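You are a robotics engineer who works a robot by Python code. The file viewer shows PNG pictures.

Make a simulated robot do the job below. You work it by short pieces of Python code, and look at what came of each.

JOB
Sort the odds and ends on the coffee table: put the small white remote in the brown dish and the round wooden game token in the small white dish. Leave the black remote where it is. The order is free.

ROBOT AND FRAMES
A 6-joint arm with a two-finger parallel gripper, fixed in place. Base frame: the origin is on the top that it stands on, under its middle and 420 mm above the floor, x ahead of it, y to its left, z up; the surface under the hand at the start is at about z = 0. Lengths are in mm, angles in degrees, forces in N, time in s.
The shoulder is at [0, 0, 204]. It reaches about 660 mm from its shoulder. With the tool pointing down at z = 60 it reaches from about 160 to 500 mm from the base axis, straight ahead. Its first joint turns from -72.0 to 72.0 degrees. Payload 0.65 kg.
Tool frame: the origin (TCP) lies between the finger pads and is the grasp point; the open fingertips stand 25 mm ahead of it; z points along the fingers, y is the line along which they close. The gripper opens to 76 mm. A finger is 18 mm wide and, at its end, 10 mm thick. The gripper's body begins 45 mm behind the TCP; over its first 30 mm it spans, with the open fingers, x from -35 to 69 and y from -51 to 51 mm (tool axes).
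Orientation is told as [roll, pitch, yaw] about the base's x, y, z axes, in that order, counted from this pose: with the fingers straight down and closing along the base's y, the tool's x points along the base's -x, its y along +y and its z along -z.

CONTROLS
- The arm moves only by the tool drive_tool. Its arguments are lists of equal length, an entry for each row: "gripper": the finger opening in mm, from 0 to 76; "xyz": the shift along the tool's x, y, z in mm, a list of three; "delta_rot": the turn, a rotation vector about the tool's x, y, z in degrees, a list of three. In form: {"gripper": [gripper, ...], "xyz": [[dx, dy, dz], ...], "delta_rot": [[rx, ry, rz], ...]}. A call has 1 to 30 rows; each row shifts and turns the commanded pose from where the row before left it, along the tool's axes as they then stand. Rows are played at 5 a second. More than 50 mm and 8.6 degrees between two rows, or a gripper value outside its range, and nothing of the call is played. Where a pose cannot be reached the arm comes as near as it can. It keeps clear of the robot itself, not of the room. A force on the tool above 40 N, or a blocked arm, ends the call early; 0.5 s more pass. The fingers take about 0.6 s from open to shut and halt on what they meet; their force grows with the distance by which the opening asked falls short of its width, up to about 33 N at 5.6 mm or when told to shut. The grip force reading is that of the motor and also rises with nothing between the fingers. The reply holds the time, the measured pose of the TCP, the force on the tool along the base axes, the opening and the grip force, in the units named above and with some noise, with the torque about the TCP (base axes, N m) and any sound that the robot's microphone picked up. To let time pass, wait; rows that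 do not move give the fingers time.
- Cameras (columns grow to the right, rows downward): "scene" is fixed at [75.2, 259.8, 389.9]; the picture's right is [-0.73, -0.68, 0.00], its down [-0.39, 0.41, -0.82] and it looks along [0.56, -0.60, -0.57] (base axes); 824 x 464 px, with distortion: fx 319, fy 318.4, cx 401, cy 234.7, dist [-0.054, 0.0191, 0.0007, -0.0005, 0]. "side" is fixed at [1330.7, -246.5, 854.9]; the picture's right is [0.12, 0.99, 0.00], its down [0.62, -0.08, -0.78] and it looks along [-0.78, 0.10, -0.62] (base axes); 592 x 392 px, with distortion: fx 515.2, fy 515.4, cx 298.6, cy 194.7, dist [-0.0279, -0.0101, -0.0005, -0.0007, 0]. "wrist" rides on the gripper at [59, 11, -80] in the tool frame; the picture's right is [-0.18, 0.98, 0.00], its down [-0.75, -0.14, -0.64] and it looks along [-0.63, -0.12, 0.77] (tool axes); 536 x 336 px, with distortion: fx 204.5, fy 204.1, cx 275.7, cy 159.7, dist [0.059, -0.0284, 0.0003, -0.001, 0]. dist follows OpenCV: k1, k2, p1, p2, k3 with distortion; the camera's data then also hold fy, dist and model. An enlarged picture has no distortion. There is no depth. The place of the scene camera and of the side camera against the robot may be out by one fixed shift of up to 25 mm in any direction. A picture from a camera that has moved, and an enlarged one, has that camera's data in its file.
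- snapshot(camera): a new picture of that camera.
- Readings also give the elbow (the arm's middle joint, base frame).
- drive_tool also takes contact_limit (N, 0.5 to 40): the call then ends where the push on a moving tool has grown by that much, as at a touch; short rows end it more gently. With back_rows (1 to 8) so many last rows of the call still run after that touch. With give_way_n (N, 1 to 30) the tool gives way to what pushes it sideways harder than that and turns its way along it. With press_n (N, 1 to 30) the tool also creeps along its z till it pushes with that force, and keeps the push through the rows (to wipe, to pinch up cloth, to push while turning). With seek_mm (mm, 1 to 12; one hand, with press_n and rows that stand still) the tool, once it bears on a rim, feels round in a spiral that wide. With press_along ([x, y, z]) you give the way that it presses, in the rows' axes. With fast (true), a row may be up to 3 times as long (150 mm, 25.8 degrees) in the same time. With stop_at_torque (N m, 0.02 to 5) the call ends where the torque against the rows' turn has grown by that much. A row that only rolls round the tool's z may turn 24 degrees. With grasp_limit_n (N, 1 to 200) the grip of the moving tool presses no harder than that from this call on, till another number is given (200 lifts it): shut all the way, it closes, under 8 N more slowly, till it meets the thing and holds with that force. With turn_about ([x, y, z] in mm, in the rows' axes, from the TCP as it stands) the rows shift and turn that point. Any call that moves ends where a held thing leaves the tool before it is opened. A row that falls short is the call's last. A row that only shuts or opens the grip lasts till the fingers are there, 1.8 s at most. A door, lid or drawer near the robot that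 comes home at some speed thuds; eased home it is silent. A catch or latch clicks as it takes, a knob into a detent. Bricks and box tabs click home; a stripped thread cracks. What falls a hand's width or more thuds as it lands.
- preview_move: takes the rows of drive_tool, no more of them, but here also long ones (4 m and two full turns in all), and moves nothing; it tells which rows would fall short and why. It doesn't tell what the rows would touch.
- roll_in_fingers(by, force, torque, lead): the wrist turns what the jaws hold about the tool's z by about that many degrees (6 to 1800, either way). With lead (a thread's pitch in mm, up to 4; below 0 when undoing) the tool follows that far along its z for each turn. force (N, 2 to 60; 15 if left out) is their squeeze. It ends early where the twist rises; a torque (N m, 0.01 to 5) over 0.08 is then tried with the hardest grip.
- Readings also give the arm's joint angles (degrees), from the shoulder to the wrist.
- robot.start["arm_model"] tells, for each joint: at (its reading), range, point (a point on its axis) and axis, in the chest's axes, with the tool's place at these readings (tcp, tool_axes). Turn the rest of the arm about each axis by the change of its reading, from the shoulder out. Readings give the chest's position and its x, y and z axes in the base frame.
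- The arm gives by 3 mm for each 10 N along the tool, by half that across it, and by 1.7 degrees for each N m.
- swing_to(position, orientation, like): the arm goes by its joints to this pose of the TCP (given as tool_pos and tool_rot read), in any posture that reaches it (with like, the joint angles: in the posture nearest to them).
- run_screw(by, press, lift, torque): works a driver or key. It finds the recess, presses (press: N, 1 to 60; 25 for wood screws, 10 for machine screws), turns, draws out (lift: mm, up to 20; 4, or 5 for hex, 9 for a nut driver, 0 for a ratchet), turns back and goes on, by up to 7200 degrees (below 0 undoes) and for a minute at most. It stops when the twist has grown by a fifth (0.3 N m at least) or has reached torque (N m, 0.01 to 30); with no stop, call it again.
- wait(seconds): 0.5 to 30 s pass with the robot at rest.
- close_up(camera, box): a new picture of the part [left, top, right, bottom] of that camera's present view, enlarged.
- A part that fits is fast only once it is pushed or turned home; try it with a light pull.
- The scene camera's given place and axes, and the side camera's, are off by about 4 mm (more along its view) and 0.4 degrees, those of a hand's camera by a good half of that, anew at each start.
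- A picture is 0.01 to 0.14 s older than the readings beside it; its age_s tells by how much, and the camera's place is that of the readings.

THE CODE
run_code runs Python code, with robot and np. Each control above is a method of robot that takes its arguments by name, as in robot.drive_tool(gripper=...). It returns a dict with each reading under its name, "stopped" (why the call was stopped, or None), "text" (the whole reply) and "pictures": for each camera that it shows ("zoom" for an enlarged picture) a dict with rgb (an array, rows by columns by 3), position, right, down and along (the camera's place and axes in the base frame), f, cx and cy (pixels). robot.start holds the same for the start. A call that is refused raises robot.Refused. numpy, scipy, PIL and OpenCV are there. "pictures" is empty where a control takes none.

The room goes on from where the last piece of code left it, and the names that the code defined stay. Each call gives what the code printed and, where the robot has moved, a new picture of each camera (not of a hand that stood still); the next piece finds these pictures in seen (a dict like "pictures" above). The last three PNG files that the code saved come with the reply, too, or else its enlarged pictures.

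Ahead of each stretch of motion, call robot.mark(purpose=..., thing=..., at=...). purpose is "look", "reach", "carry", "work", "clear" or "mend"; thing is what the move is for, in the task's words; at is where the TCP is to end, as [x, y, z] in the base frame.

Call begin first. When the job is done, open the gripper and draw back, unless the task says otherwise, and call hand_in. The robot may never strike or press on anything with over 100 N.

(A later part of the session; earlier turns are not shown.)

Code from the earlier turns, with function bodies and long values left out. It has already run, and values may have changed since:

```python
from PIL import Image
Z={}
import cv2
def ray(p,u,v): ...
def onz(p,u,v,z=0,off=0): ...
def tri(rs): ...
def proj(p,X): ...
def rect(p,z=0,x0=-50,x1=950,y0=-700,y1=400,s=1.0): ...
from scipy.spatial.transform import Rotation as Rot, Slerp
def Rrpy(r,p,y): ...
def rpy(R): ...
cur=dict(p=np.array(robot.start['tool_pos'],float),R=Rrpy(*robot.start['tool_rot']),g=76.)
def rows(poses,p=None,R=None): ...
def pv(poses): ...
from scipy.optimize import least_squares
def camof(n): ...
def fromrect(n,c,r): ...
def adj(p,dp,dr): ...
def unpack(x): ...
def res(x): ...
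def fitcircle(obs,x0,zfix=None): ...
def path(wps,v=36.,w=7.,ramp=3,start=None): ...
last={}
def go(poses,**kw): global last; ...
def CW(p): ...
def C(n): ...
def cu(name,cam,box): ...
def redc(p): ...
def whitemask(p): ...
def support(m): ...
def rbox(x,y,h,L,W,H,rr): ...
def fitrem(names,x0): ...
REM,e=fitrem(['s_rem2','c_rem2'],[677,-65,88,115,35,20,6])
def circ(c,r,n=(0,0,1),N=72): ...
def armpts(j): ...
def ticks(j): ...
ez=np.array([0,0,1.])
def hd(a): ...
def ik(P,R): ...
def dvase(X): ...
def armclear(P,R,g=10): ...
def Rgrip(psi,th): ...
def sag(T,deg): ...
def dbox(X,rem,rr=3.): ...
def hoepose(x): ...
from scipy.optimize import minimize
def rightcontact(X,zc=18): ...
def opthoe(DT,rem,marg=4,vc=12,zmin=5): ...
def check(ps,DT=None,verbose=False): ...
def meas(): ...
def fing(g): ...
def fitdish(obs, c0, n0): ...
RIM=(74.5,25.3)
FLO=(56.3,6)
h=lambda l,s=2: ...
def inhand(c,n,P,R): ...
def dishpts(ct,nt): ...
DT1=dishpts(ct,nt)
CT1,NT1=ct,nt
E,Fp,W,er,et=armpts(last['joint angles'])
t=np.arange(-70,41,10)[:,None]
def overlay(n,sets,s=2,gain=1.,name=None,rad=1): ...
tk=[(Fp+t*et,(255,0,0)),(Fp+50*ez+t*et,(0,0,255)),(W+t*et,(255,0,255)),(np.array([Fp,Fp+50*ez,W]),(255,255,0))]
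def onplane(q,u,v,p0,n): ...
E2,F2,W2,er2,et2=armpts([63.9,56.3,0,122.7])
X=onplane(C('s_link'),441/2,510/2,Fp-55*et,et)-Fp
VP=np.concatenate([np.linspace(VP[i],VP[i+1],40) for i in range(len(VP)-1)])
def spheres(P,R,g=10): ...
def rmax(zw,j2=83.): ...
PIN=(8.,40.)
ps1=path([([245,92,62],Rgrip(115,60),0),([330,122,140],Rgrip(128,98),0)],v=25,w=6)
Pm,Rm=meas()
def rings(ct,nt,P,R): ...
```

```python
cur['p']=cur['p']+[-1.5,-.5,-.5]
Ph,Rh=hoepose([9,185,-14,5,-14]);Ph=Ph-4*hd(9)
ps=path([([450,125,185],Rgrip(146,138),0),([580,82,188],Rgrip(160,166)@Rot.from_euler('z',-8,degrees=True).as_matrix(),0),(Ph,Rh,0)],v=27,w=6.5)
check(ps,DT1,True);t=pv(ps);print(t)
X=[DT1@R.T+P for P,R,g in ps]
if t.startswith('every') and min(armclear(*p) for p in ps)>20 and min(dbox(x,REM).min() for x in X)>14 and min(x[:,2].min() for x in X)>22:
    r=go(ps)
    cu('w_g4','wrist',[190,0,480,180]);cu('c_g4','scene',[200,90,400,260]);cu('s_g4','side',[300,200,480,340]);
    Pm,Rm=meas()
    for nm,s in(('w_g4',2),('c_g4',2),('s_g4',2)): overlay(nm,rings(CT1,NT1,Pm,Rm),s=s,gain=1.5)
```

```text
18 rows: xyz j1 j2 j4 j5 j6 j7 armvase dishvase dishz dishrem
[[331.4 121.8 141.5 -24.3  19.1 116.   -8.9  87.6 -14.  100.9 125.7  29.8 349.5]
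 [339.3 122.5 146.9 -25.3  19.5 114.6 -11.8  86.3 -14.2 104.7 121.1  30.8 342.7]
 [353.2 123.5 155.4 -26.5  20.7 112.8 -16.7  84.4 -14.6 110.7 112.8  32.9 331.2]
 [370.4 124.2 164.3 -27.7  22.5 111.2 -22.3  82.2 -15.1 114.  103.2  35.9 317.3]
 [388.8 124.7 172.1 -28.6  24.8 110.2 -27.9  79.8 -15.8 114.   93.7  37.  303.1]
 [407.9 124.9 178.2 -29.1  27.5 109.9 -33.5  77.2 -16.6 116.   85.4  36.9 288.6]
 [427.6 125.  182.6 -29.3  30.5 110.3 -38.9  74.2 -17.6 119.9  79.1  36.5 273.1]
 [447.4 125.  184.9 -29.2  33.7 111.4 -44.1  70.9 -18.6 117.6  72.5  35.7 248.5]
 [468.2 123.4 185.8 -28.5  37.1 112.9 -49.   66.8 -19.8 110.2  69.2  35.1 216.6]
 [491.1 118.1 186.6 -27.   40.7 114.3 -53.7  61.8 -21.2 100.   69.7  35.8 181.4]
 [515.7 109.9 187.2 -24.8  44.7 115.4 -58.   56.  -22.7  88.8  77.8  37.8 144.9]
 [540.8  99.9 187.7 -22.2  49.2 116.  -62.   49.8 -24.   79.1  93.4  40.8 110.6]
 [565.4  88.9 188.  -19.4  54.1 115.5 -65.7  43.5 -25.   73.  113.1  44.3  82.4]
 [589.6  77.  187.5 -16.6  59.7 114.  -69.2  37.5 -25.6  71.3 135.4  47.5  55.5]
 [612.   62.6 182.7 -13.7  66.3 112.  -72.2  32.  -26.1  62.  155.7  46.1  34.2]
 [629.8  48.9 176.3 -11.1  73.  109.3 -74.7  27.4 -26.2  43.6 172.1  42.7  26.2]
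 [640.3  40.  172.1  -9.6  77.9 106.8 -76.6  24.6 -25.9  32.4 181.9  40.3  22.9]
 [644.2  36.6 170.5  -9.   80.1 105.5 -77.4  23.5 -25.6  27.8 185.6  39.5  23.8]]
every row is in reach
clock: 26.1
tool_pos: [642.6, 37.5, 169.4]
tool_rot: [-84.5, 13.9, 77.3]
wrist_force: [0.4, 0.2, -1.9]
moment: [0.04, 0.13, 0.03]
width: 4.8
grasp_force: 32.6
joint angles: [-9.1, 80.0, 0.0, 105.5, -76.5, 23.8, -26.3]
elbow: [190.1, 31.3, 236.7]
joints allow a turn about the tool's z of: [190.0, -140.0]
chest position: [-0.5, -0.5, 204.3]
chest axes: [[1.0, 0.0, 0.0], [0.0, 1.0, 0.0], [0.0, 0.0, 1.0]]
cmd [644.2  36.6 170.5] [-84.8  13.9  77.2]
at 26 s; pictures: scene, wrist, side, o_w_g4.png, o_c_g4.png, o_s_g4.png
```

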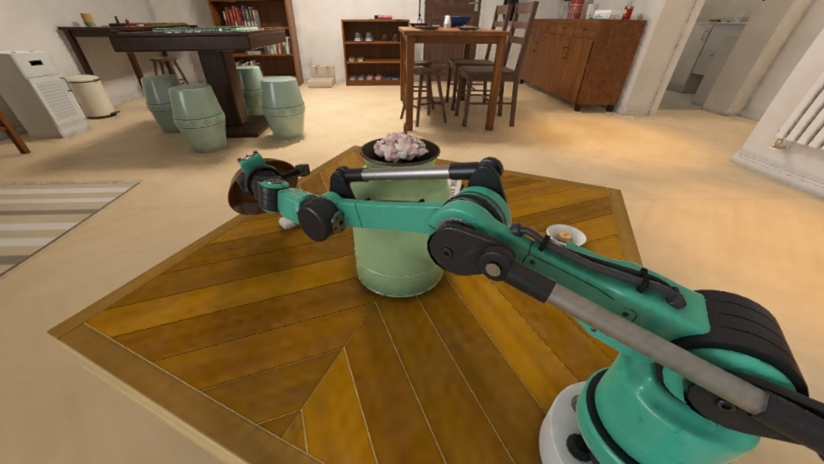

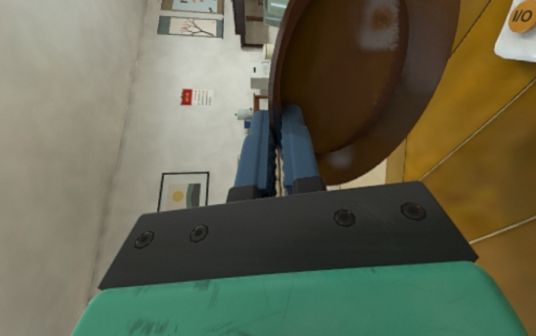

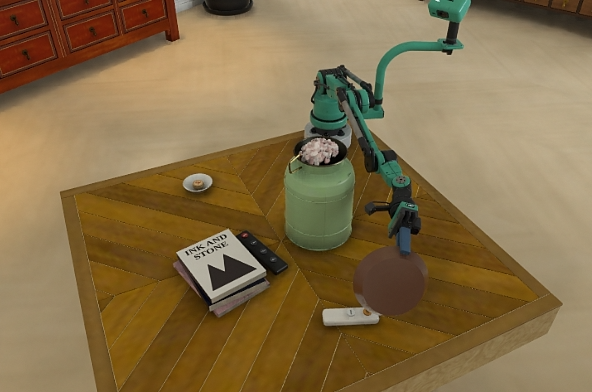

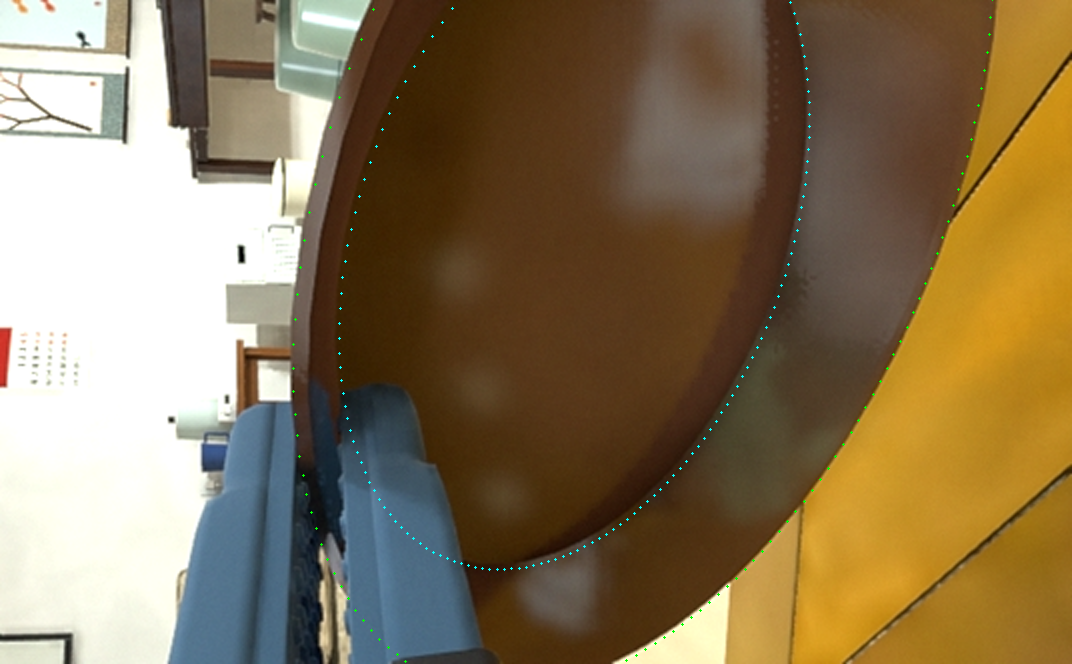

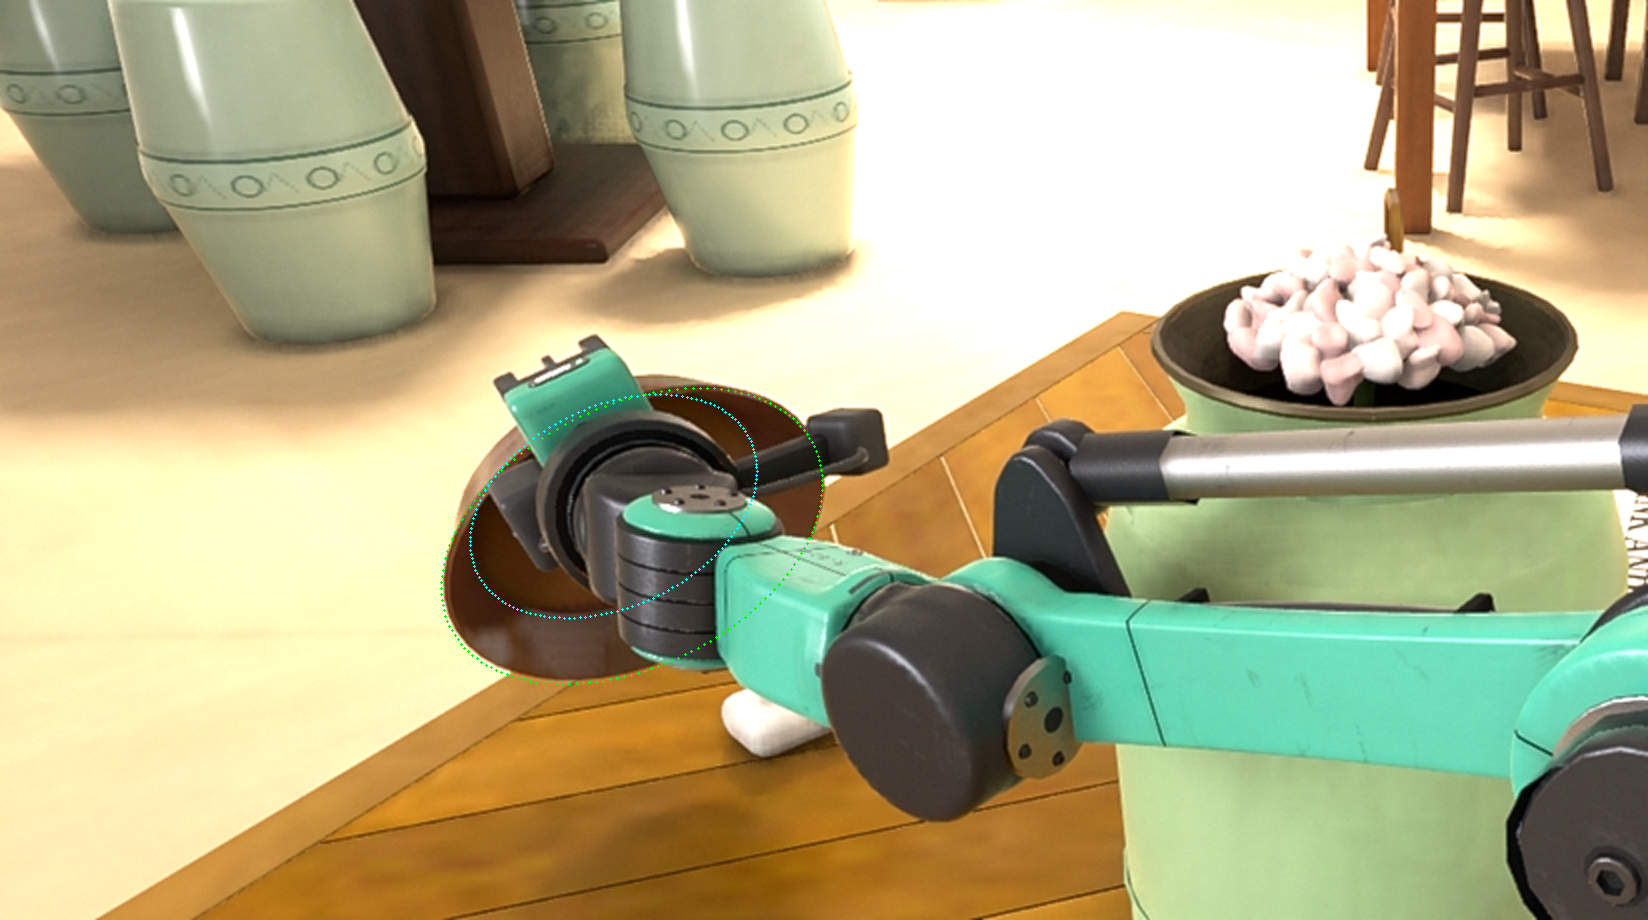

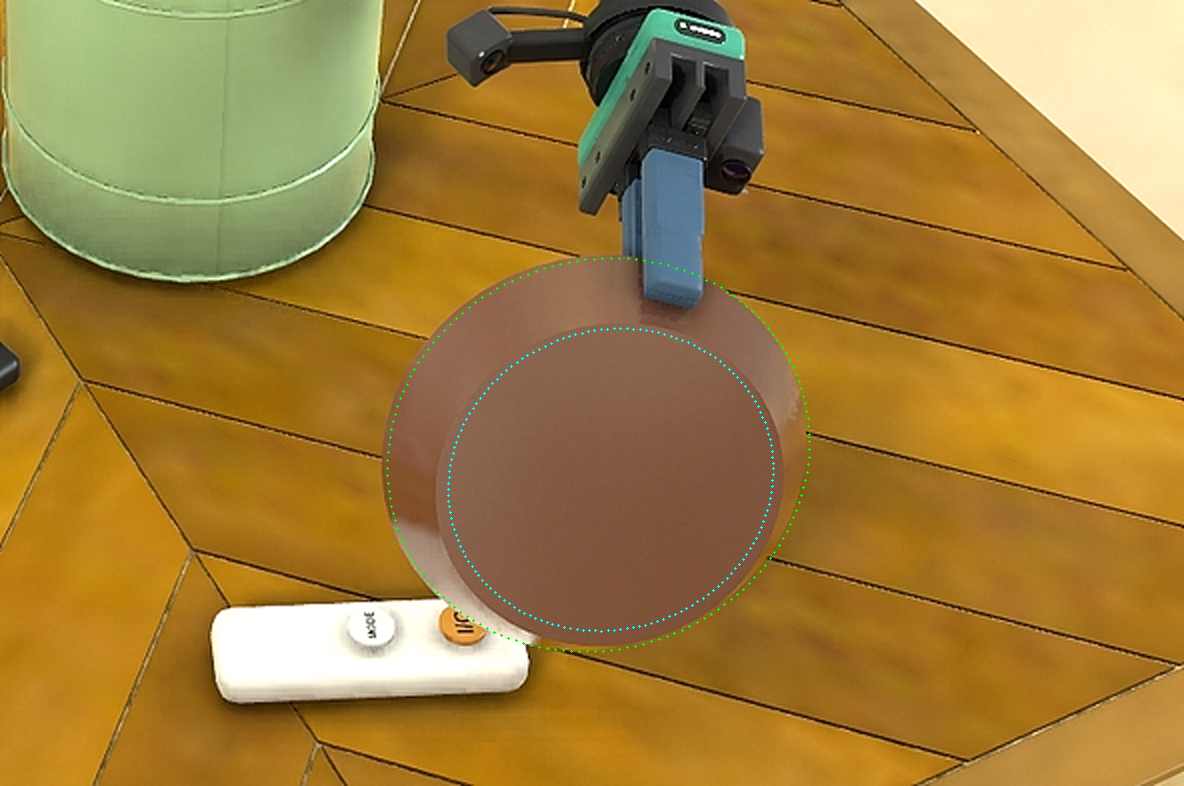

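```python
c0,n0=Pm+Rm@CT1,Rm@NT1
obs4=[('s_g4',RIM,h([(383,465),(420,345),(520,270),(600,256),(760,315),(807,440),(770,555),(680,630),(590,650),(420,575)])),
('c_g4',RIM,h([(445,590),(470,650),(570,680),(640,670),(824,490),(790,415)])),
('w_g4',RIM,h([(996,0),(975,135),(915,310),(810,492),(700,607),(291,370),(320,165),(372,0)])),('w_g4',FLO,h([(807,110),(770,315),(650,490),(500,568)]))]
c,n,e=fitdish(obs4,c0,n0);print(c0,n0*100,c,n*100,e)
c_,n_,e=fitdish(obs4[:2],c0,n0);print(c_,n_*100,e)
CT2,NT2=inhand(c,n,Pm,Rm);DT2=dishpts(CT2,NT2);print(CT2,NT2*100,np.linalg.norm(DT2-[0,0,-166],axis=1).max())
Z['w5']=seen['wrist'];print('io by wrist',onz(C('w5'),521,16,24))
def opthoe(DT,rem,marg=2,vc=8,zmin=5,zmax=8,rr=3,x0=[7.5,150,-15,5,-15],j2=83.):
    def XX(x): P,R=hoepose(x);return DT@R.T+P
    nrm=hd(rem[2]-90)
    def con(x):
        X=XX(x);return np.r_[X[:,2].min()-zmin,zmax-X[:,2].min(),dbox(X,rem,rr).min()-marg,armclear(*hoepose(x))-vc,(rightcontact(X,19)-[rem[0],rem[1],0])@nrm-(18-rr*.35)-marg]
    s=minimize(lambda x:(rightcontact(XX(x))[0]-[rem[0],rem[1],0])@hd(rem[2]),x0,bounds=[(5,12),(120,189),(-40,0),(-10,30),(-40,10)],constraints=[{'type':'ineq','fun':con}],method='SLSQP',options=dict(eps=1e-2,maxiter=100))
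    P,R=hoepose(s.x);X=XX(s.x)
    print(s.x,'d',round(s.fun,1),P,'contacts',rightcontact(X).tolist()[0],'low',X[X[:,2].argmin()],con(s.x))
    return s.x
for rr,mg in((1,0),(1,2),(8.8,0),(8.8,2),(8.8,4)):
    print(rr,mg);x=opthoe(DT2,REM,marg=mg,rr=rr)
```

```text
[701.1  11.5 116.2] [-91.2   6.6 -40.5] [699.9  10.6 116.7] [-90.8   7.3 -41.3] 1.2077855181904165
[699.6  10.6 116.7] [-90.1   7.3 -42.8] 1.175249008564417
[ 0.6 48.3 66.8] [  2.5  51.6 -85.6] 280.39579678385263
io by wrist [680.5 -27.5  24. ]
1 0
[  7.3 151.  -13.9   4.9 -15. ] d 19.8 [639.6  21.7 136.8] contacts [696.4377667614766, -43.461688720106956, 18.0] low [705.6  -6.6   6.7] [ 1.7  1.3 -0.1  0.   0.   0.3]
1 2
[  7.3 150.5 -12.9   4.4 -14.8] d 26.2 [640.1  24.6 137.6] contacts [699.7057967498276, -37.209737628252626, 18.0] low [707.6  -2.4   8. ] [ 3.   0.  -0.  -0.   0.9 -0. ]
8.8 0
[  7.3 151.6 -15.3   5.  -19.6] d 13.0 [638.8  17.5 137.2] contacts [694.2170384558908, -50.09186894774592, 18.0] low [701.7 -16.8   8. ] [ 3. -0.  0. -0.  1. -0.]
8.8 2
[  7.3 150.5 -14.3   4.6 -17.8] d 18.6 [639.1  20.7 137.1] contacts [696.7013025368726, -44.62543368807875, 18.0] low [704.4  -8.8   8. ] [ 3.   0.  -0.   0.   1.1 -0. ]
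8.8 4
[  7.3 150.5 -13.1   4.5 -15.7] d 24.8 [640.   24.1 137.5] contacts [699.2558563900548, -38.60052991029358, 18.0] low [706.9  -5.    8. ] [ 3.  -0.   0.  -0.   1.3  0. ]
at 26 s; pictures: none, as the robot has not moved
```

```python
xh=np.array([7.35,150.7,-13.3,4.6,-15.3]);P1,R1=hoepose(xh)
OFF=np.array([1.0,-0.3,0.7])
Pa,Ra=hoepose([7.8,170,-13.4,4.7,-15])
ps=path([(Pa+OFF,Ra,0),(P1+OFF,R1,0)],v=6,w=3,ramp=1.5)
check(ps,DT2,True);t=pv(ps);print(t)
if t.startswith('every'):
    robot.mark(purpose='work',thing='small white remote',at=P1.tolist())
    r=go(ps,contact_limit=3.5)
    cu('c_h1','scene',[220,150,400,270]);cu('s_h1','side',[310,260,430,340]);cu('s_h1v','side',[300,110,420,200]);
    Pm,Rm=meas();X=DT2@Rm.T+Pm
    print(rightcontact(X),X[:,2].min(),dbox(X,REM,1).min(),dbox(X,REM,8.8).min(),armclear(Pm,Rm))
```

```text
8 rows: xyz j1 j2 j4 j5 j6 j7 armvase dishvase dishz dishrem
[[644.9  35.3 169.   -8.8  80.7 105.4 -77.3  23.2 -25.8  26.2 184.3  38.6  22.9]
 [646.3  32.  164.8  -8.3  82.  105.4 -77.3  22.6 -26.3  22.1 185.   34.6  20.8]
 [647.1  29.2 160.1  -7.9  83.  105.8 -77.2  21.9 -26.7  18.3 185.3  30.2  17.8]
 [647.1  27.1 155.1  -7.7  83.8 106.6 -77.2  21.5 -27.1  15.2 185.   25.2  15. ]
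 [646.2  25.5 149.9  -7.5  84.1 107.9 -77.1  21.3 -27.2  12.7 183.9  20.2  12.1]
 [644.4  24.2 144.9  -7.3  83.9 109.5 -77.1  21.1 -27.3  10.8 181.9  15.1   8.5]
 [642.   23.5 140.   -7.3  83.5 111.5 -77.1  21.1 -27.3   8.9 179.4  10.3   4.5]
 [640.9  23.4 138.1  -7.3  83.4 112.3 -77.1  21.1 -27.3   8.3 178.3   8.4   2.7]]
every row is in reach
clock: 28.1
tool_pos: [641.9, 23.2, 138.0]
tool_rot: [-85.1, 15.2, 78.2]
wrist_force: [0.1, 0.2, -1.9]
moment: [0.07, 0.14, -0.01]
width: 4.8
grasp_force: 32.5
joint angles: [-7.3, 83.5, 0.0, 112.3, -77.0, 20.9, -27.4]
elbow: [195.7, 25.7, 228.3]
joints allow a turn about the tool's z of: [200.0, -140.0]
chest position: [-0.5, -0.5, 204.3]
chest axes: [[1.0, 0.0, 0.0], [0.0, 1.0, 0.0], [0.0, 0.0, 1.0]]
cmd [640.9  23.4 138.1] [-85.2  15.2  78. ]
[[700.7 -38.8  18. ]
 [704.3  30.6  18. ]] 8.140900260353334 3.0349362957680697 5.362545447727502 7.7311188968829825
at 28 s; pictures: scene, wrist, side, c_h1.png, s_h1.png, s_h1v.png
```

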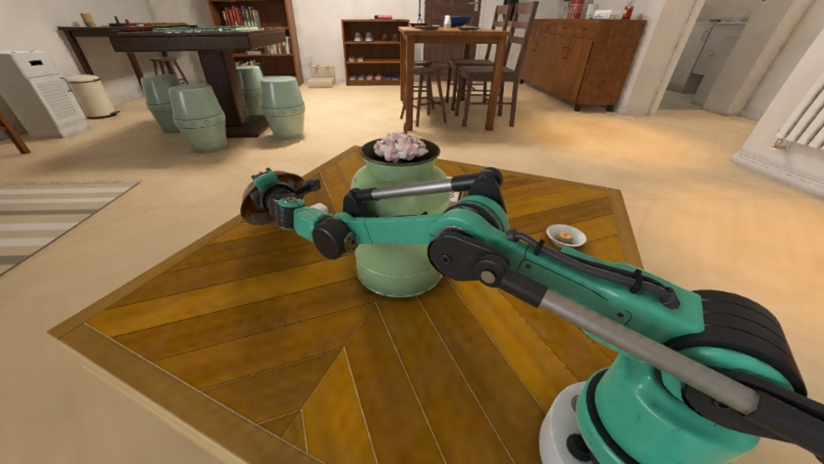

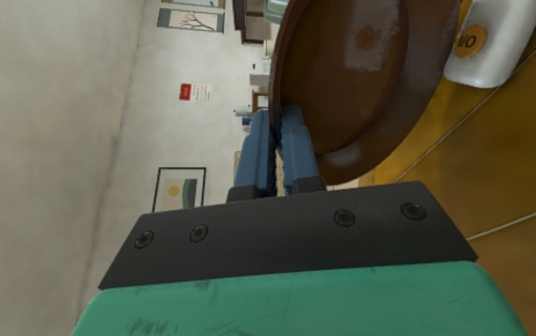

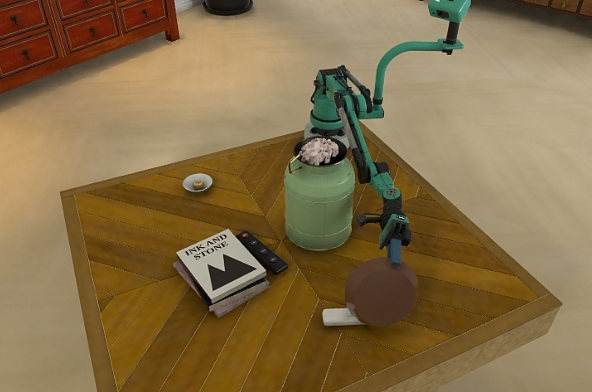

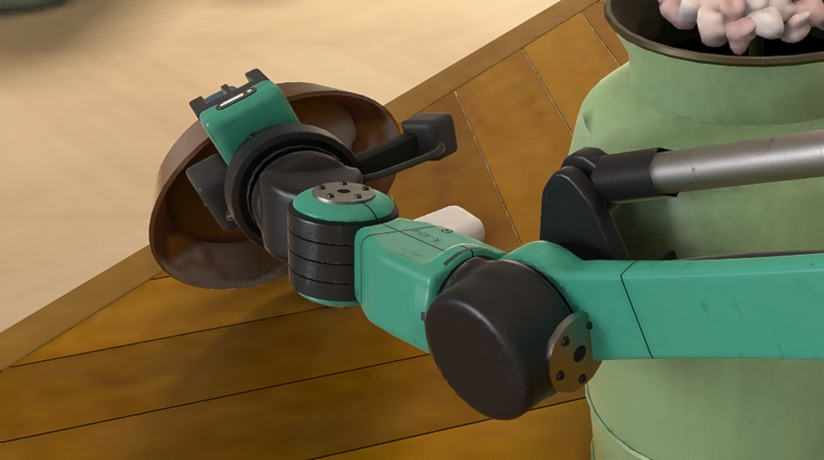

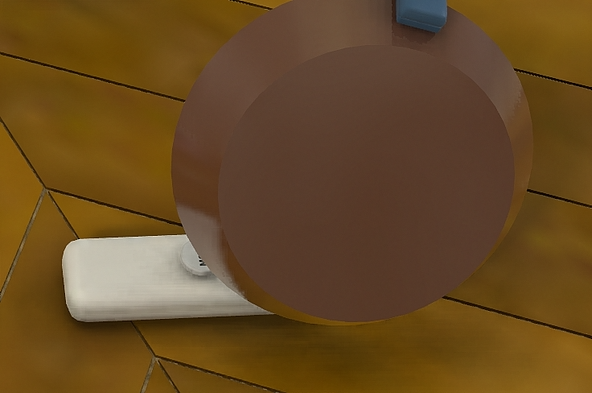

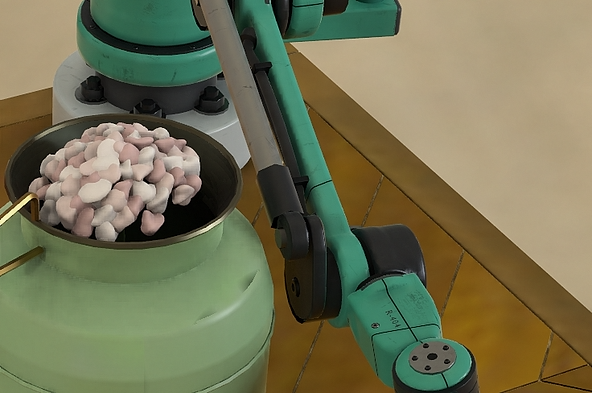

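```python
def pose6(x):
    az,rw,zw,h_,p,ro=x;W=rw*hd(az)+zw*ez
    R=Rgrip(h_+180,180-p)@Rot.from_euler('z',ro,degrees=True).as_matrix();return W+166*R[:,2],R
def hoeinfo(P,R,zc=18):
    n=R@NT2;c=P+R@CT2+26.3*n;u=ez-n*n[2];u/=np.linalg.norm(u);w=np.cross(u,n)
    w=w*np.sign(np.cross(ez,n)@w) # w: to the robot's right
    zl=(c-1*n-74.5*u)[2];a=np.clip((c[2]-zc)/(72*u[2]),-1,1);M=c-72*a*u;hw=72*np.sqrt(1-a*a)
    return dict(M=M,K=M+hw*w,L=M-hw*w,hw=hw,zl=zl,nh=np.degrees(np.arctan2(n[1],n[0]))%360,tilt=np.degrees(np.arcsin(-n[2])))
print(hoeinfo(Pm,Rm))
def solveK(K,nh,zl,az,zw,x0=[7.3,480,151,-13,4.6,-15]):
    def f(x):
        i=hoeinfo(*pose6(x));return np.r_[i['K'][:2]-K,i['nh']-nh,i['zl']-zl,x[0]-az,x[2]-zw]
    s=least_squares(f,x0);print(s.x,round(s.cost,3));return pose6(s.x)
A=solveK([694,-47],177,7.5,7.35,152);B=solveK([668,-53],178,7,7.4,153)
ps=path([(*A,0),(*B,0)],v=5,w=2,ramp=1.5)
check(ps,DT2,True);t=pv(ps);print(t)
if t.startswith('every') and min(armclear(*p) for p in ps)>7:
    robot.mark(purpose='work',thing='small white remote',at=B[0].tolist())
    r=go(ps,contact_limit=5)
    cu('c_h2','scene',[240,160,420,280]);cu('s_h2','side',[300,260,420,340]);cu('w_h2','wrist',[380,0,536,130]);
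    Pm,Rm=meas();print(hoeinfo(Pm,Rm))
```

```text
{'M': array([702.5,  -4.1,  18. ]), 'K': array([700.7, -38.8,  18. ]), 'L': array([704.3,  30.7,  18. ]), 'hw': np.float64(34.78304991590992), 'zl': np.float64(8.014029714480941), 'nh': np.float64(177.05214101889754), 'tilt': np.float64(24.76993749418531)}
[  7.3 482.2 152.  -14.7   5.1 -18.3] 0.0
[  7.4 458.3 153.  -14.9   5.6 -20.8] 0.0
8 rows: xyz j1 j2 j4 j5 j6 j7 armvase dishvase dishz dishrem
[[640.5  22.4 137.8  -7.3  83.3 112.3 -77.   21.4 -28.2   8.2 177.4   8.2   1.8]
 [638.9  20.1 137.3  -7.3  82.7 112.8 -76.7  22.4 -30.1   8.4 174.6   7.7  -1.2]
 [635.2  18.6 137.1  -7.4  81.1 114.4 -76.4  23.2 -32.    8.7 170.1   7.5  -4.9]
 [630.5  17.6 136.9  -7.4  78.9 116.7 -76.1  23.2 -32.9   8.2 165.2   7.4  -8.8]
 [625.7  16.9 136.8  -7.3  76.9 118.9 -75.9  23.1 -33.3   7.9 160.5   7.2 -10.4]
 [620.8  16.6 136.7  -7.3  75.1 120.8 -75.7  23.  -33.7   8.1 155.8   7.2 -10.4]
 [616.   16.4 136.7  -7.4  73.5 122.6 -75.5  23.  -34.1   8.8 151.1   7.2 -10.4]
 [614.   16.4 136.7  -7.4  72.9 123.3 -75.5  23.  -34.2   9.2 149.2   7.2 -10.5]]
every row is in reach
clock: 30.2
tool_pos: [614.5, 17.8, 135.0]
tool_rot: [-84.3, 20.6, 77.3]
wrist_force: [0.6, 0.1, -2.3]
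moment: [0.08, 0.06, 0.0]
width: 4.9
grasp_force: 33.0
joint angles: [-7.4, 73.3, 0.0, 123.4, -76.0, 22.8, -33.6]
elbow: [190.9, 23.7, 262.4]
joints allow a turn about the tool's z of: [200.0, -140.0]
chest position: [-0.5, -0.5, 204.3]
chest axes: [[1.0, 0.0, 0.0], [0.0, 1.0, 0.0], [0.0, 0.0, 1.0]]
cmd [614.   16.4 136.7] [-84.   20.7  77.2]
{'M': array([669.9, -15.1,  18. ]), 'K': array([668.7, -53.9,  18. ]), 'L': array([671.1,  23.8,  18. ]), 'hw': np.float64(38.877656353855556), 'zl': np.float64(5.6071484871123545), 'nh': np.float64(178.21070137759133), 'tilt': np.float64(23.091515480451942)}
at 30 s; pictures: scene, wrist, side, c_h2.png, s_h2.png, w_h2.png
```

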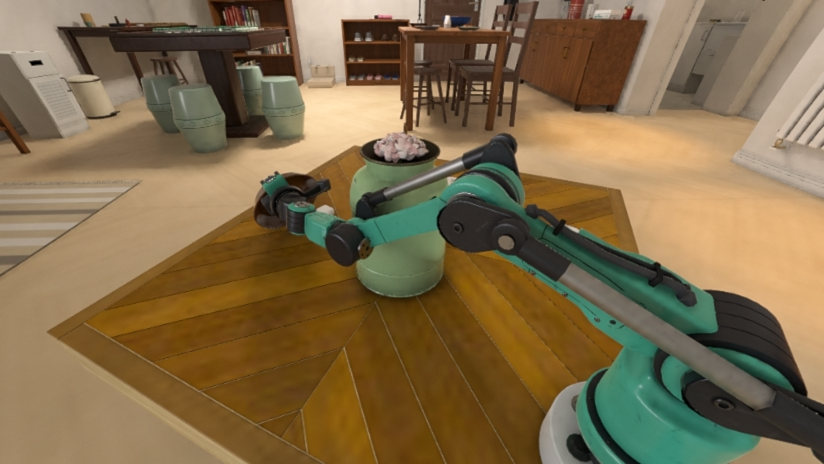

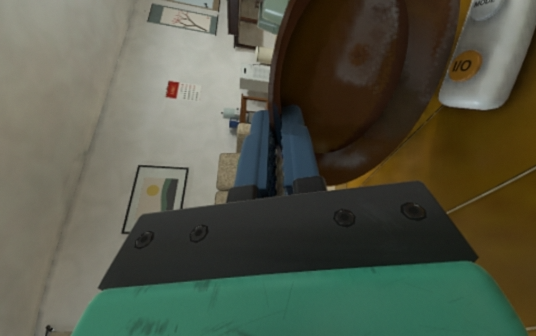

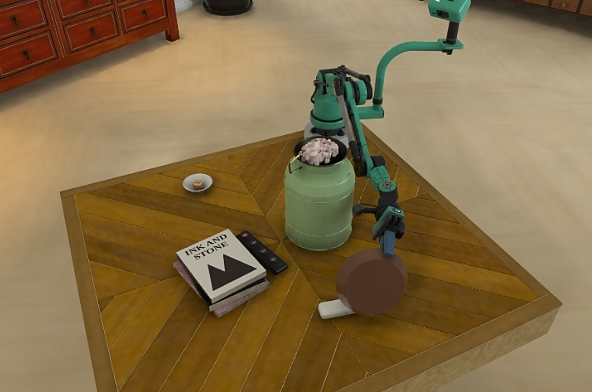

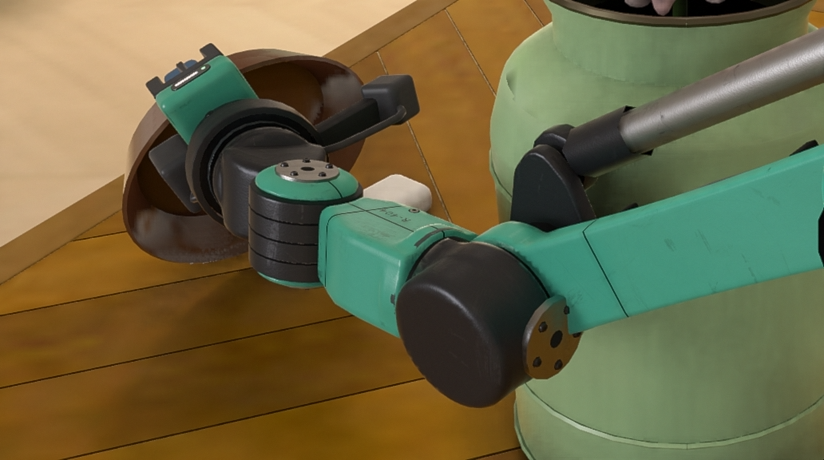

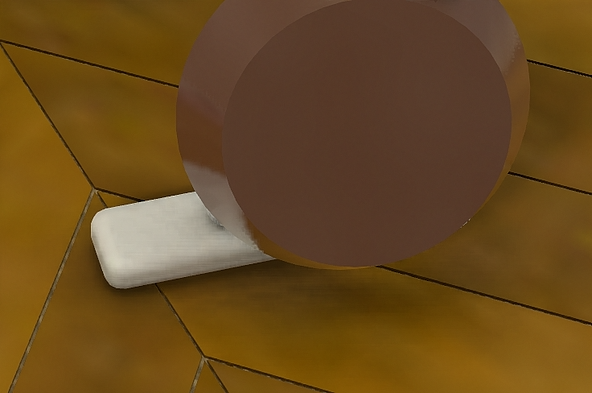

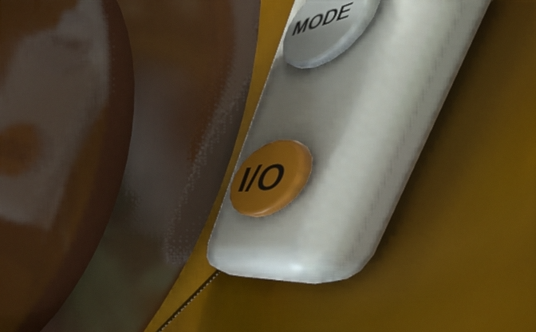

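```python
def fitrem2(obs,x0):
    def f(x):
        B=rbox(*x,115,36,21.1,8.8);r=[]
        for nm,pts in obs:
            q=C(nm);H=cv2.convexHull(proj(q,B).astype(np.float32));sc=np.linalg.norm(np.r_[x[:2],10]-q['position'])/q['f']
            r+=[cv2.pointPolygonTest(H,(float(u),float(v)),True)*sc for u,v in pts]
        return np.array(r)
    s=least_squares(f,x0,diff_step=3e-4);return s.x,np.abs(s.fun).max()
rem,e=fitrem2([('s_h2',[(120,205),(180,193),(93,240),(101,270),(140,286),(200,275),(260,263)]),('w_h2',[(270,68),(230,175),(270,280),(330,282),(420,160),(470,50)])],[655,-70,97]);print(rem,e)
print(onz(C('w_h2'),261,178,24),onz(C('w_h2'),322,20,24))
REM=np.r_[rem,REM[3:]]
for mg in(1.5,3): x=opthoe(DT2,REM,marg=mg,rr=8.8,vc=10,x0=[7.6,150,-24,5,-25])
X=DT2@Rm.T+Pm;print(dbox(X,REM,1).min(),dbox(X,REM,8.8).min())
```

```text
[649.7 -66.2  97.8] 1.1885667183423176
[646.2 -32.2  24. ] [649.9 -65.8  24. ]
[  7.7 149.4 -24.4   5.2 -24.8] d -21.4 [628.6  -3.9 134.5] contacts [670.063144950389, -84.99949168568226, 18.0] low [682.4 -47.5   6.7] [ 1.7  1.3 -0.1 -0.   0.3 23.2]
[  7.6 151.  -23.    5.9 -24.4] d -19.3 [630.7  -0.6 133.8] contacts [671.6927413866881, -82.7009389667157, 18.0] low [683.6 -46.5   5. ] [ 0.   3.  -0.   0.   0.8 23.7]
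0.8669106987556401 3.7455457086084625
at 30 s; pictures: none, as the robot has not moved
```

```python
xh2=opthoe(DT2,REM,marg=2,rr=1,vc=8.5,x0=[7.6,150,-24,5,-25],zmin=6)
P2,R2=hoepose(xh2);i2=hoeinfo(P2,R2);print(i2)
def arc(K,nh):
    n=hd(nh)[:2];l=hd(nh-90)[:2];s=np.linspace(-40,40,17);return K+np.outer(s+36.5,l)+np.outer(6.6*(s/40)**2-5.5,n)
def pullpath(K0,nh0,sk,dirs,nhs,step=2.):
    s=np.arange(0,sk[-1]+1e-6,step);d=np.interp(s,sk,dirs);nh=np.interp(s,sk,nhs)
    K=K0+np.r_[[[0,0]],np.cumsum(step*np.stack([np.cos(np.radians(d[1:])),np.sin(np.radians(d[1:]))],1),0)];return s,K,nh
from scipy.optimize import nnls
def sim(q,K,nh,c,mu):
    q=np.array(q,float);out=[q.copy()]
    for k in range(1,len(K)):
        A0,A1=arc(K[k-1],nh[k-1]),arc(K[k],nh[k]);t=hd(q[2])[:2];n=hd(q[2]+90)[:2];G=[];b=[]
        for p,dp in zip(A0,A1-A0):
            r_=p-q[:2]
            if abs(r_@t)>57.5: continue
            phi=-(r_@n)-18
            if phi>6 or phi<-8: continue
            for s in(-1,1):
                f=n+s*mu*t;G.append([f[0],f[1],(r_[0]*f[1]-r_[1]*f[0])/c]);b.append(f@dp-phi)
        if G:
            G=np.array(G);b=np.array(b);E_=np.vstack([G.T,b]);u,_=nnls(E_,[0,0,0,1.]);rr=E_@u-[0,0,0,1];x=-rr[:3]/rr[3]
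            q+=[x[0],x[1],np.degrees(x[2]/c)]
        out.append(q.copy())
    return np.array(out)
for sk,dirs,nhs in [([0,20,50,90,120,270],[184,178,152,128,124,124],[i2['nh'],162,148,132,125,124]),([0,15,40,75,110,260],[178,168,145,128,127,127],[i2['nh'],160,148,134,128,127])]:
    s,K,nh=pullpath(i2['K'][:2],i2['nh'],sk,dirs,nhs)
    for c in(25,35,55):
        for mu in(.3,.6,1.2):
            o=sim(REM[:3],K,nh,c,mu);print(c,mu,o[25],o[50],o[-1],'d',((K[-1]-o[-1,:2])@hd(o[-1,2])[:2]).round(1),'vase',np.hypot(o[:,0]-393,o[:,1]+87).min().round())
```

```text
[  7.4 150.5 -22.    6.  -29.3] d -19.5 [631.8   0.4 133.1] contacts [673.5744981633404, -82.59740103649254, 18.0] low [682.8 -43.7   6. ] [ 0.   2.  -0.1  0.   1.  18.6]
{'M': array([676.9, -44.9,  18. ]), 'K': array([673.6, -82.7,  18. ]), 'L': array([680.1,  -7.1,  18. ]), 'hw': np.float64(37.90775777563855), 'zl': np.float64(5.878416076622756), 'nh': np.float64(175.02058289006874), 'tilt': np.float64(20.23212499238953)}
25 0.3 [618.5 -49.9  56.8] [590.4 -15.3  38.5] [497.6 125.1  32.8] d -17.3 vase 205.0
25 0.6 [619.  -48.2  58. ] [591.5 -13.9  39.7] [498.8 126.4  34. ] d -19.5 vase 207.0
25 1.2 [619.1 -48.1  58. ] [591.6 -13.8  39.7] [498.9 126.5  34. ] d -19.5 vase 207.0
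35 0.3 [613.5 -50.7  67.8] [587.5 -16.9  40.6] [495.4 123.7  32.8] d -14.7 vase 202.0
35 0.6 [613.9 -49.3  68.3] [591.4 -13.8  39.9] [498.8 126.5  34. ] d -19.5 vase 207.0
35 1.2 [613.9 -49.3  68.3] [591.4 -13.8  39.9] [498.8 126.5  34. ] d -19.5 vase 207.0
55 0.3 [606.4 -55.2  83.5] [568.2 -35.5  77.6] [517.7 -14.8 100.2] d 117.0 vase 144.0
55 0.6 [606.6 -52.7  84. ] [571.5 -22.2  76.3] [478.8  55.2 100.5] d 41.1 vase 166.0
55 1.2 [606.6 -52.7  84. ] [572.8 -16.2  77.3] [487.7 127.6  55.9] d -19.9 vase 190.0
25 0.3 [616.  -46.6  59.4] [590.4  -6.9  36.2] [495.  121.1  33.5] d -7.1 vase 206.0
25 0.6 [618.7 -39.8  62.7] [597.4  -0.8  38.5] [502.3 126.9  35.8] d -17.2 vase 216.0
25 1.2 [619.2 -37.9  63.9] [598.6   0.8  39.7] [503.5 128.4  37. ] d -19.5 vase 218.0
35 0.3 [610.7 -50.8  75. ] [573.9 -26.7  76.6] [540.6 -15.6 111. ] d 124.0 vase 164.0
35 0.6 [612.5 -42.2  76.3] [583.5  -5.4  63.1] [499.  124.1  34.6] d -12.5 vase 205.0
35 1.2 [612.8 -40.2  77.1] [587.4   0.9  61.7] [503.5 128.3  37. ] d -19.4 vase 213.0
55 0.3 [607.5 -55.2  87.5] [574.4 -44.   91.4] [553.7 -40.4 105.4] d 151.1 vase 167.0
55 0.6 [607.7 -46.4  88. ] [574.1 -23.5  87.1] [526.8   0.  109.6] d 104.7 vase 160.0
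55 1.2 [607.8 -43.3  88.7] [575.6  -4.1  86.9] [480.8 124.9  83.2] d -21.1 vase 196.0
at 30 s; pictures: none, as the robot has not moved
```

```python
sk,dirs,nhs=[0,25,60,105,135,250],[184,180,156,133,131,131],[i2['nh'],164,151,136,131,131]
s,K,nh=pullpath(i2['K'][:2],i2['nh'],sk,dirs,nhs)
for c,mu in((25,.3),(35,.6),(45,.6)): print(sim(REM[:3],K,nh,c,mu)[[30,-1]])
def solveR(K,nh,zl,ro,tilt,x0):
    def f(x):
        i=hoeinfo(*pose6(x));return np.r_[i['K'][:2]-K,i['nh']-nh,i['zl']-zl,x[5]-ro,i['tilt']-tilt]
    return least_squares(f,x0).x
def hoepath(s,K,nh,idx,ro0=xh2[4]):
    x=np.array([7.4,480,150,-22,6,-29.]);o=[]
    for i in idx:
        x=solveR(K[i],nh[i],7,np.interp(s[i],[0,20,120],[ro0,ro0+2,-14]),np.interp(s[i],[0,80],[i2['tilt'],23]),x);o.append((*pose6(x),0))
    return o
full=hoepath(s,K,nh,range(0,126,5));check(full,DT2,True)
A=solveK([673,-60],177,7.5,7.5,152)
ps=path([(*A,0),(P2+[0.5,0,.8],R2,0)],v=7,w=3.5,ramp=1.2)
print([round(dbox(DT2@R.T+P,REM,1).min(),1) for P,R,g in ps])
ps+=hoepath(s,K,nh,[1,3,6,9,12,15,18,21,24,27,29,30])
check(ps,DT2);t=pv(ps);print(t)
if t.startswith('every') and min(armclear(*p) for p in ps)>7:
    robot.mark(purpose='work',thing='small white remote',at=full[-1][0].tolist())
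    r=go(ps,contact_limit=5)
    cu('c_h3','scene',[220,160,400,280]);cu('s_h3','side',[305,240,425,320]);cu('w_h3','wrist',[380,0,536,160]);
    Pm,Rm=meas();print(hoeinfo(Pm,Rm))
```

```text
[[607.1 -51.   59.8]
 [484.5  85.5  39.8]]
[[607.4 -49.6  61. ]
 [485.2  86.7  41. ]]
[[602.1 -51.1  71.8]
 [485.1  86.7  41. ]]
26 rows: xyz j1 j2 j4 j5 j6 j7 armvase dishvase dishz dishrem
[[631.2  -1.6 134.2  -7.2  82.3 113.3 -77.8  29.7 -39.9   7.2 157.2   7.1   2.1]
 [626.5  -0.  134.6  -8.6  83.1 112.4 -79.6  34.9 -36.8  16.9 147.1   7.1  -4.7]
 [621.9   1.5 134.9  -9.9  84.5 110.9 -80.9  40.1 -34.3  25.8 137.1   7.1  -9.4]
 [616.5   2.6 135.4 -11.   85.4 109.8 -81.6  44.6 -31.9  33.1 126.4   7.1 -10.3]
 [610.7   4.5 135.8 -12.1  86.  109.  -82.2  48.7 -29.8  40.1 115.9   7.2 -10.2]
 [605.1   7.3 136.2 -13.2  87.4 107.4 -82.6  52.9 -27.7  47.6 105.7   7.1 -10.3]
 [599.8  11.1 136.6 -14.4  90.1 104.6 -83.   57.1 -25.8  50.4  95.6   7.1 -10.4]
 [594.3  15.5 137.  -15.5  93.5 101.  -83.4  60.9 -23.9  53.7  86.2   7.2 -10.5]
 [589.2  20.6 137.3 -16.7  97.2  97.2 -83.6  64.6 -22.   58.4  77.8   7.1  -8.6]
 [584.9  25.8 137.9 -17.7  96.9  96.9 -83.5  68.3 -20.4  64.4  70.9   7.1  -4.8]
 [581.1  31.5 138.5 -18.7  96.6  96.6 -83.4  71.9 -18.7  71.6  64.9   7.1  -0.9]
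 [576.5  37.6 139.1 -19.7  96.4  96.4 -83.2  74.7 -17.1  77.7  60.    7.1   2.9]
 [570.7  43.9 139.6 -20.7  96.2  96.2 -83.1  76.6 -15.6  82.3  55.9   7.1   8.2]
 [566.5  51.2 139.6 -21.7  96.2  96.2 -83.1  79.3 -15.3  90.3  52.6   7.1  15.9]
 [561.1  58.7 139.6 -22.7  96.2  96.2 -83.2  81.1 -15.1  96.7  50.1   7.1  23. ]
 [554.5  66.2 139.6 -23.8  96.2  96.2 -83.2  82.2 -14.9 101.6  48.1   7.1  31. ]
 [548.   73.8 139.6 -24.9  96.3  96.3 -83.2  83.3 -14.8 106.9  46.8   7.1  39.8]
 [541.4  81.3 139.6 -26.   96.3  96.3 -83.2  84.3 -14.7 112.5  45.8   7.1  49. ]
 [534.9  88.9 139.6 -27.1  96.3  96.3 -83.2  85.4 -14.5 118.4  45.7   7.1  58.4]
 [528.3  96.4 139.6 -28.2  96.4  96.4 -83.2  86.5 -14.4 124.6  46.3   7.1  68. ]
 [521.7 104.  139.6 -29.3  96.4  96.4 -83.3  87.6 -14.3 131.   47.7   7.1  77.7]
 [515.2 111.5 139.6 -30.4  94.   98.9 -83.3  88.8 -14.1 135.4  49.9   7.1  87.5]
 [508.6 119.1 139.6 -31.6  90.6 102.3 -83.3  89.9 -14.  138.1  52.7   7.1  97.3]
 [502.1 126.6 139.6 -32.7  88.8 104.2 -83.3  91.  -13.9 141.2  56.3   7.1 107.1]
 [495.5 134.2 139.6 -33.9  87.5 105.6 -83.3  92.2 -13.7 144.6  60.2   7.1 117. ]
 [488.9 141.7 139.6 -35.   86.5 106.6 -83.3  93.3 -13.6 148.5  64.5   7.1 126.8]]
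[  7.5 467.5 152.  -17.1   5.4 -23.2] 0.0
[np.float64(1.6), np.float64(3.6), np.float64(4.0), np.float64(3.0), np.float64(2.6)]
17 rows: xyz j1 j2 j4 j5 j6 j7 armvase dishvase dishz dishrem
[[599.8  -1.3 133.9 -14.4  74.1 104.6 -83.   23.8 -39.8   8.7  95.6   6.8 -10.5]
 [632.3  15.1 136.6  -7.4  90.1 122.1 -76.1  57.1 -25.8  50.4 158.3   7.6   4.6]]
every row is in reach
clock: 34.1
tool_pos: [601.3, 7.3, 136.3]
tool_rot: [-83.5, 23.1, 53.5]
wrist_force: [-0.2, -1.4, -1.8]
moment: [0.1, 0.02, 0.0]
width: 4.8
grasp_force: 33.0
joint angles: [-13.3, 83.7, 0.0, 110.9, -82.4, 52.6, -27.8]
elbow: [193.3, 45.7, 227.1]
joints allow a turn about the tool's z of: [200.0, -140.0]
chest position: [-0.5, -0.5, 204.3]
chest axes: [[1.0, 0.0, 0.0], [0.0, 1.0, 0.0], [0.0, 0.0, 1.0]]
cmd [599.8  11.1 136.6] [-83.7  21.8  49.8]
{'M': array([635.8, -46.4,  18. ]), 'K': array([620.5, -79.3,  18. ]), 'L': array([651.2, -13.4,  18. ]), 'hw': np.float64(36.32919384332084), 'zl': np.float64(6.923563057095848), 'nh': np.float64(155.0679913499878), 'tilt': np.float64(21.87570204092127)}
at 34 s; pictures: scene, wrist, side, c_h3.png, s_h3.png, w_h3.png
```

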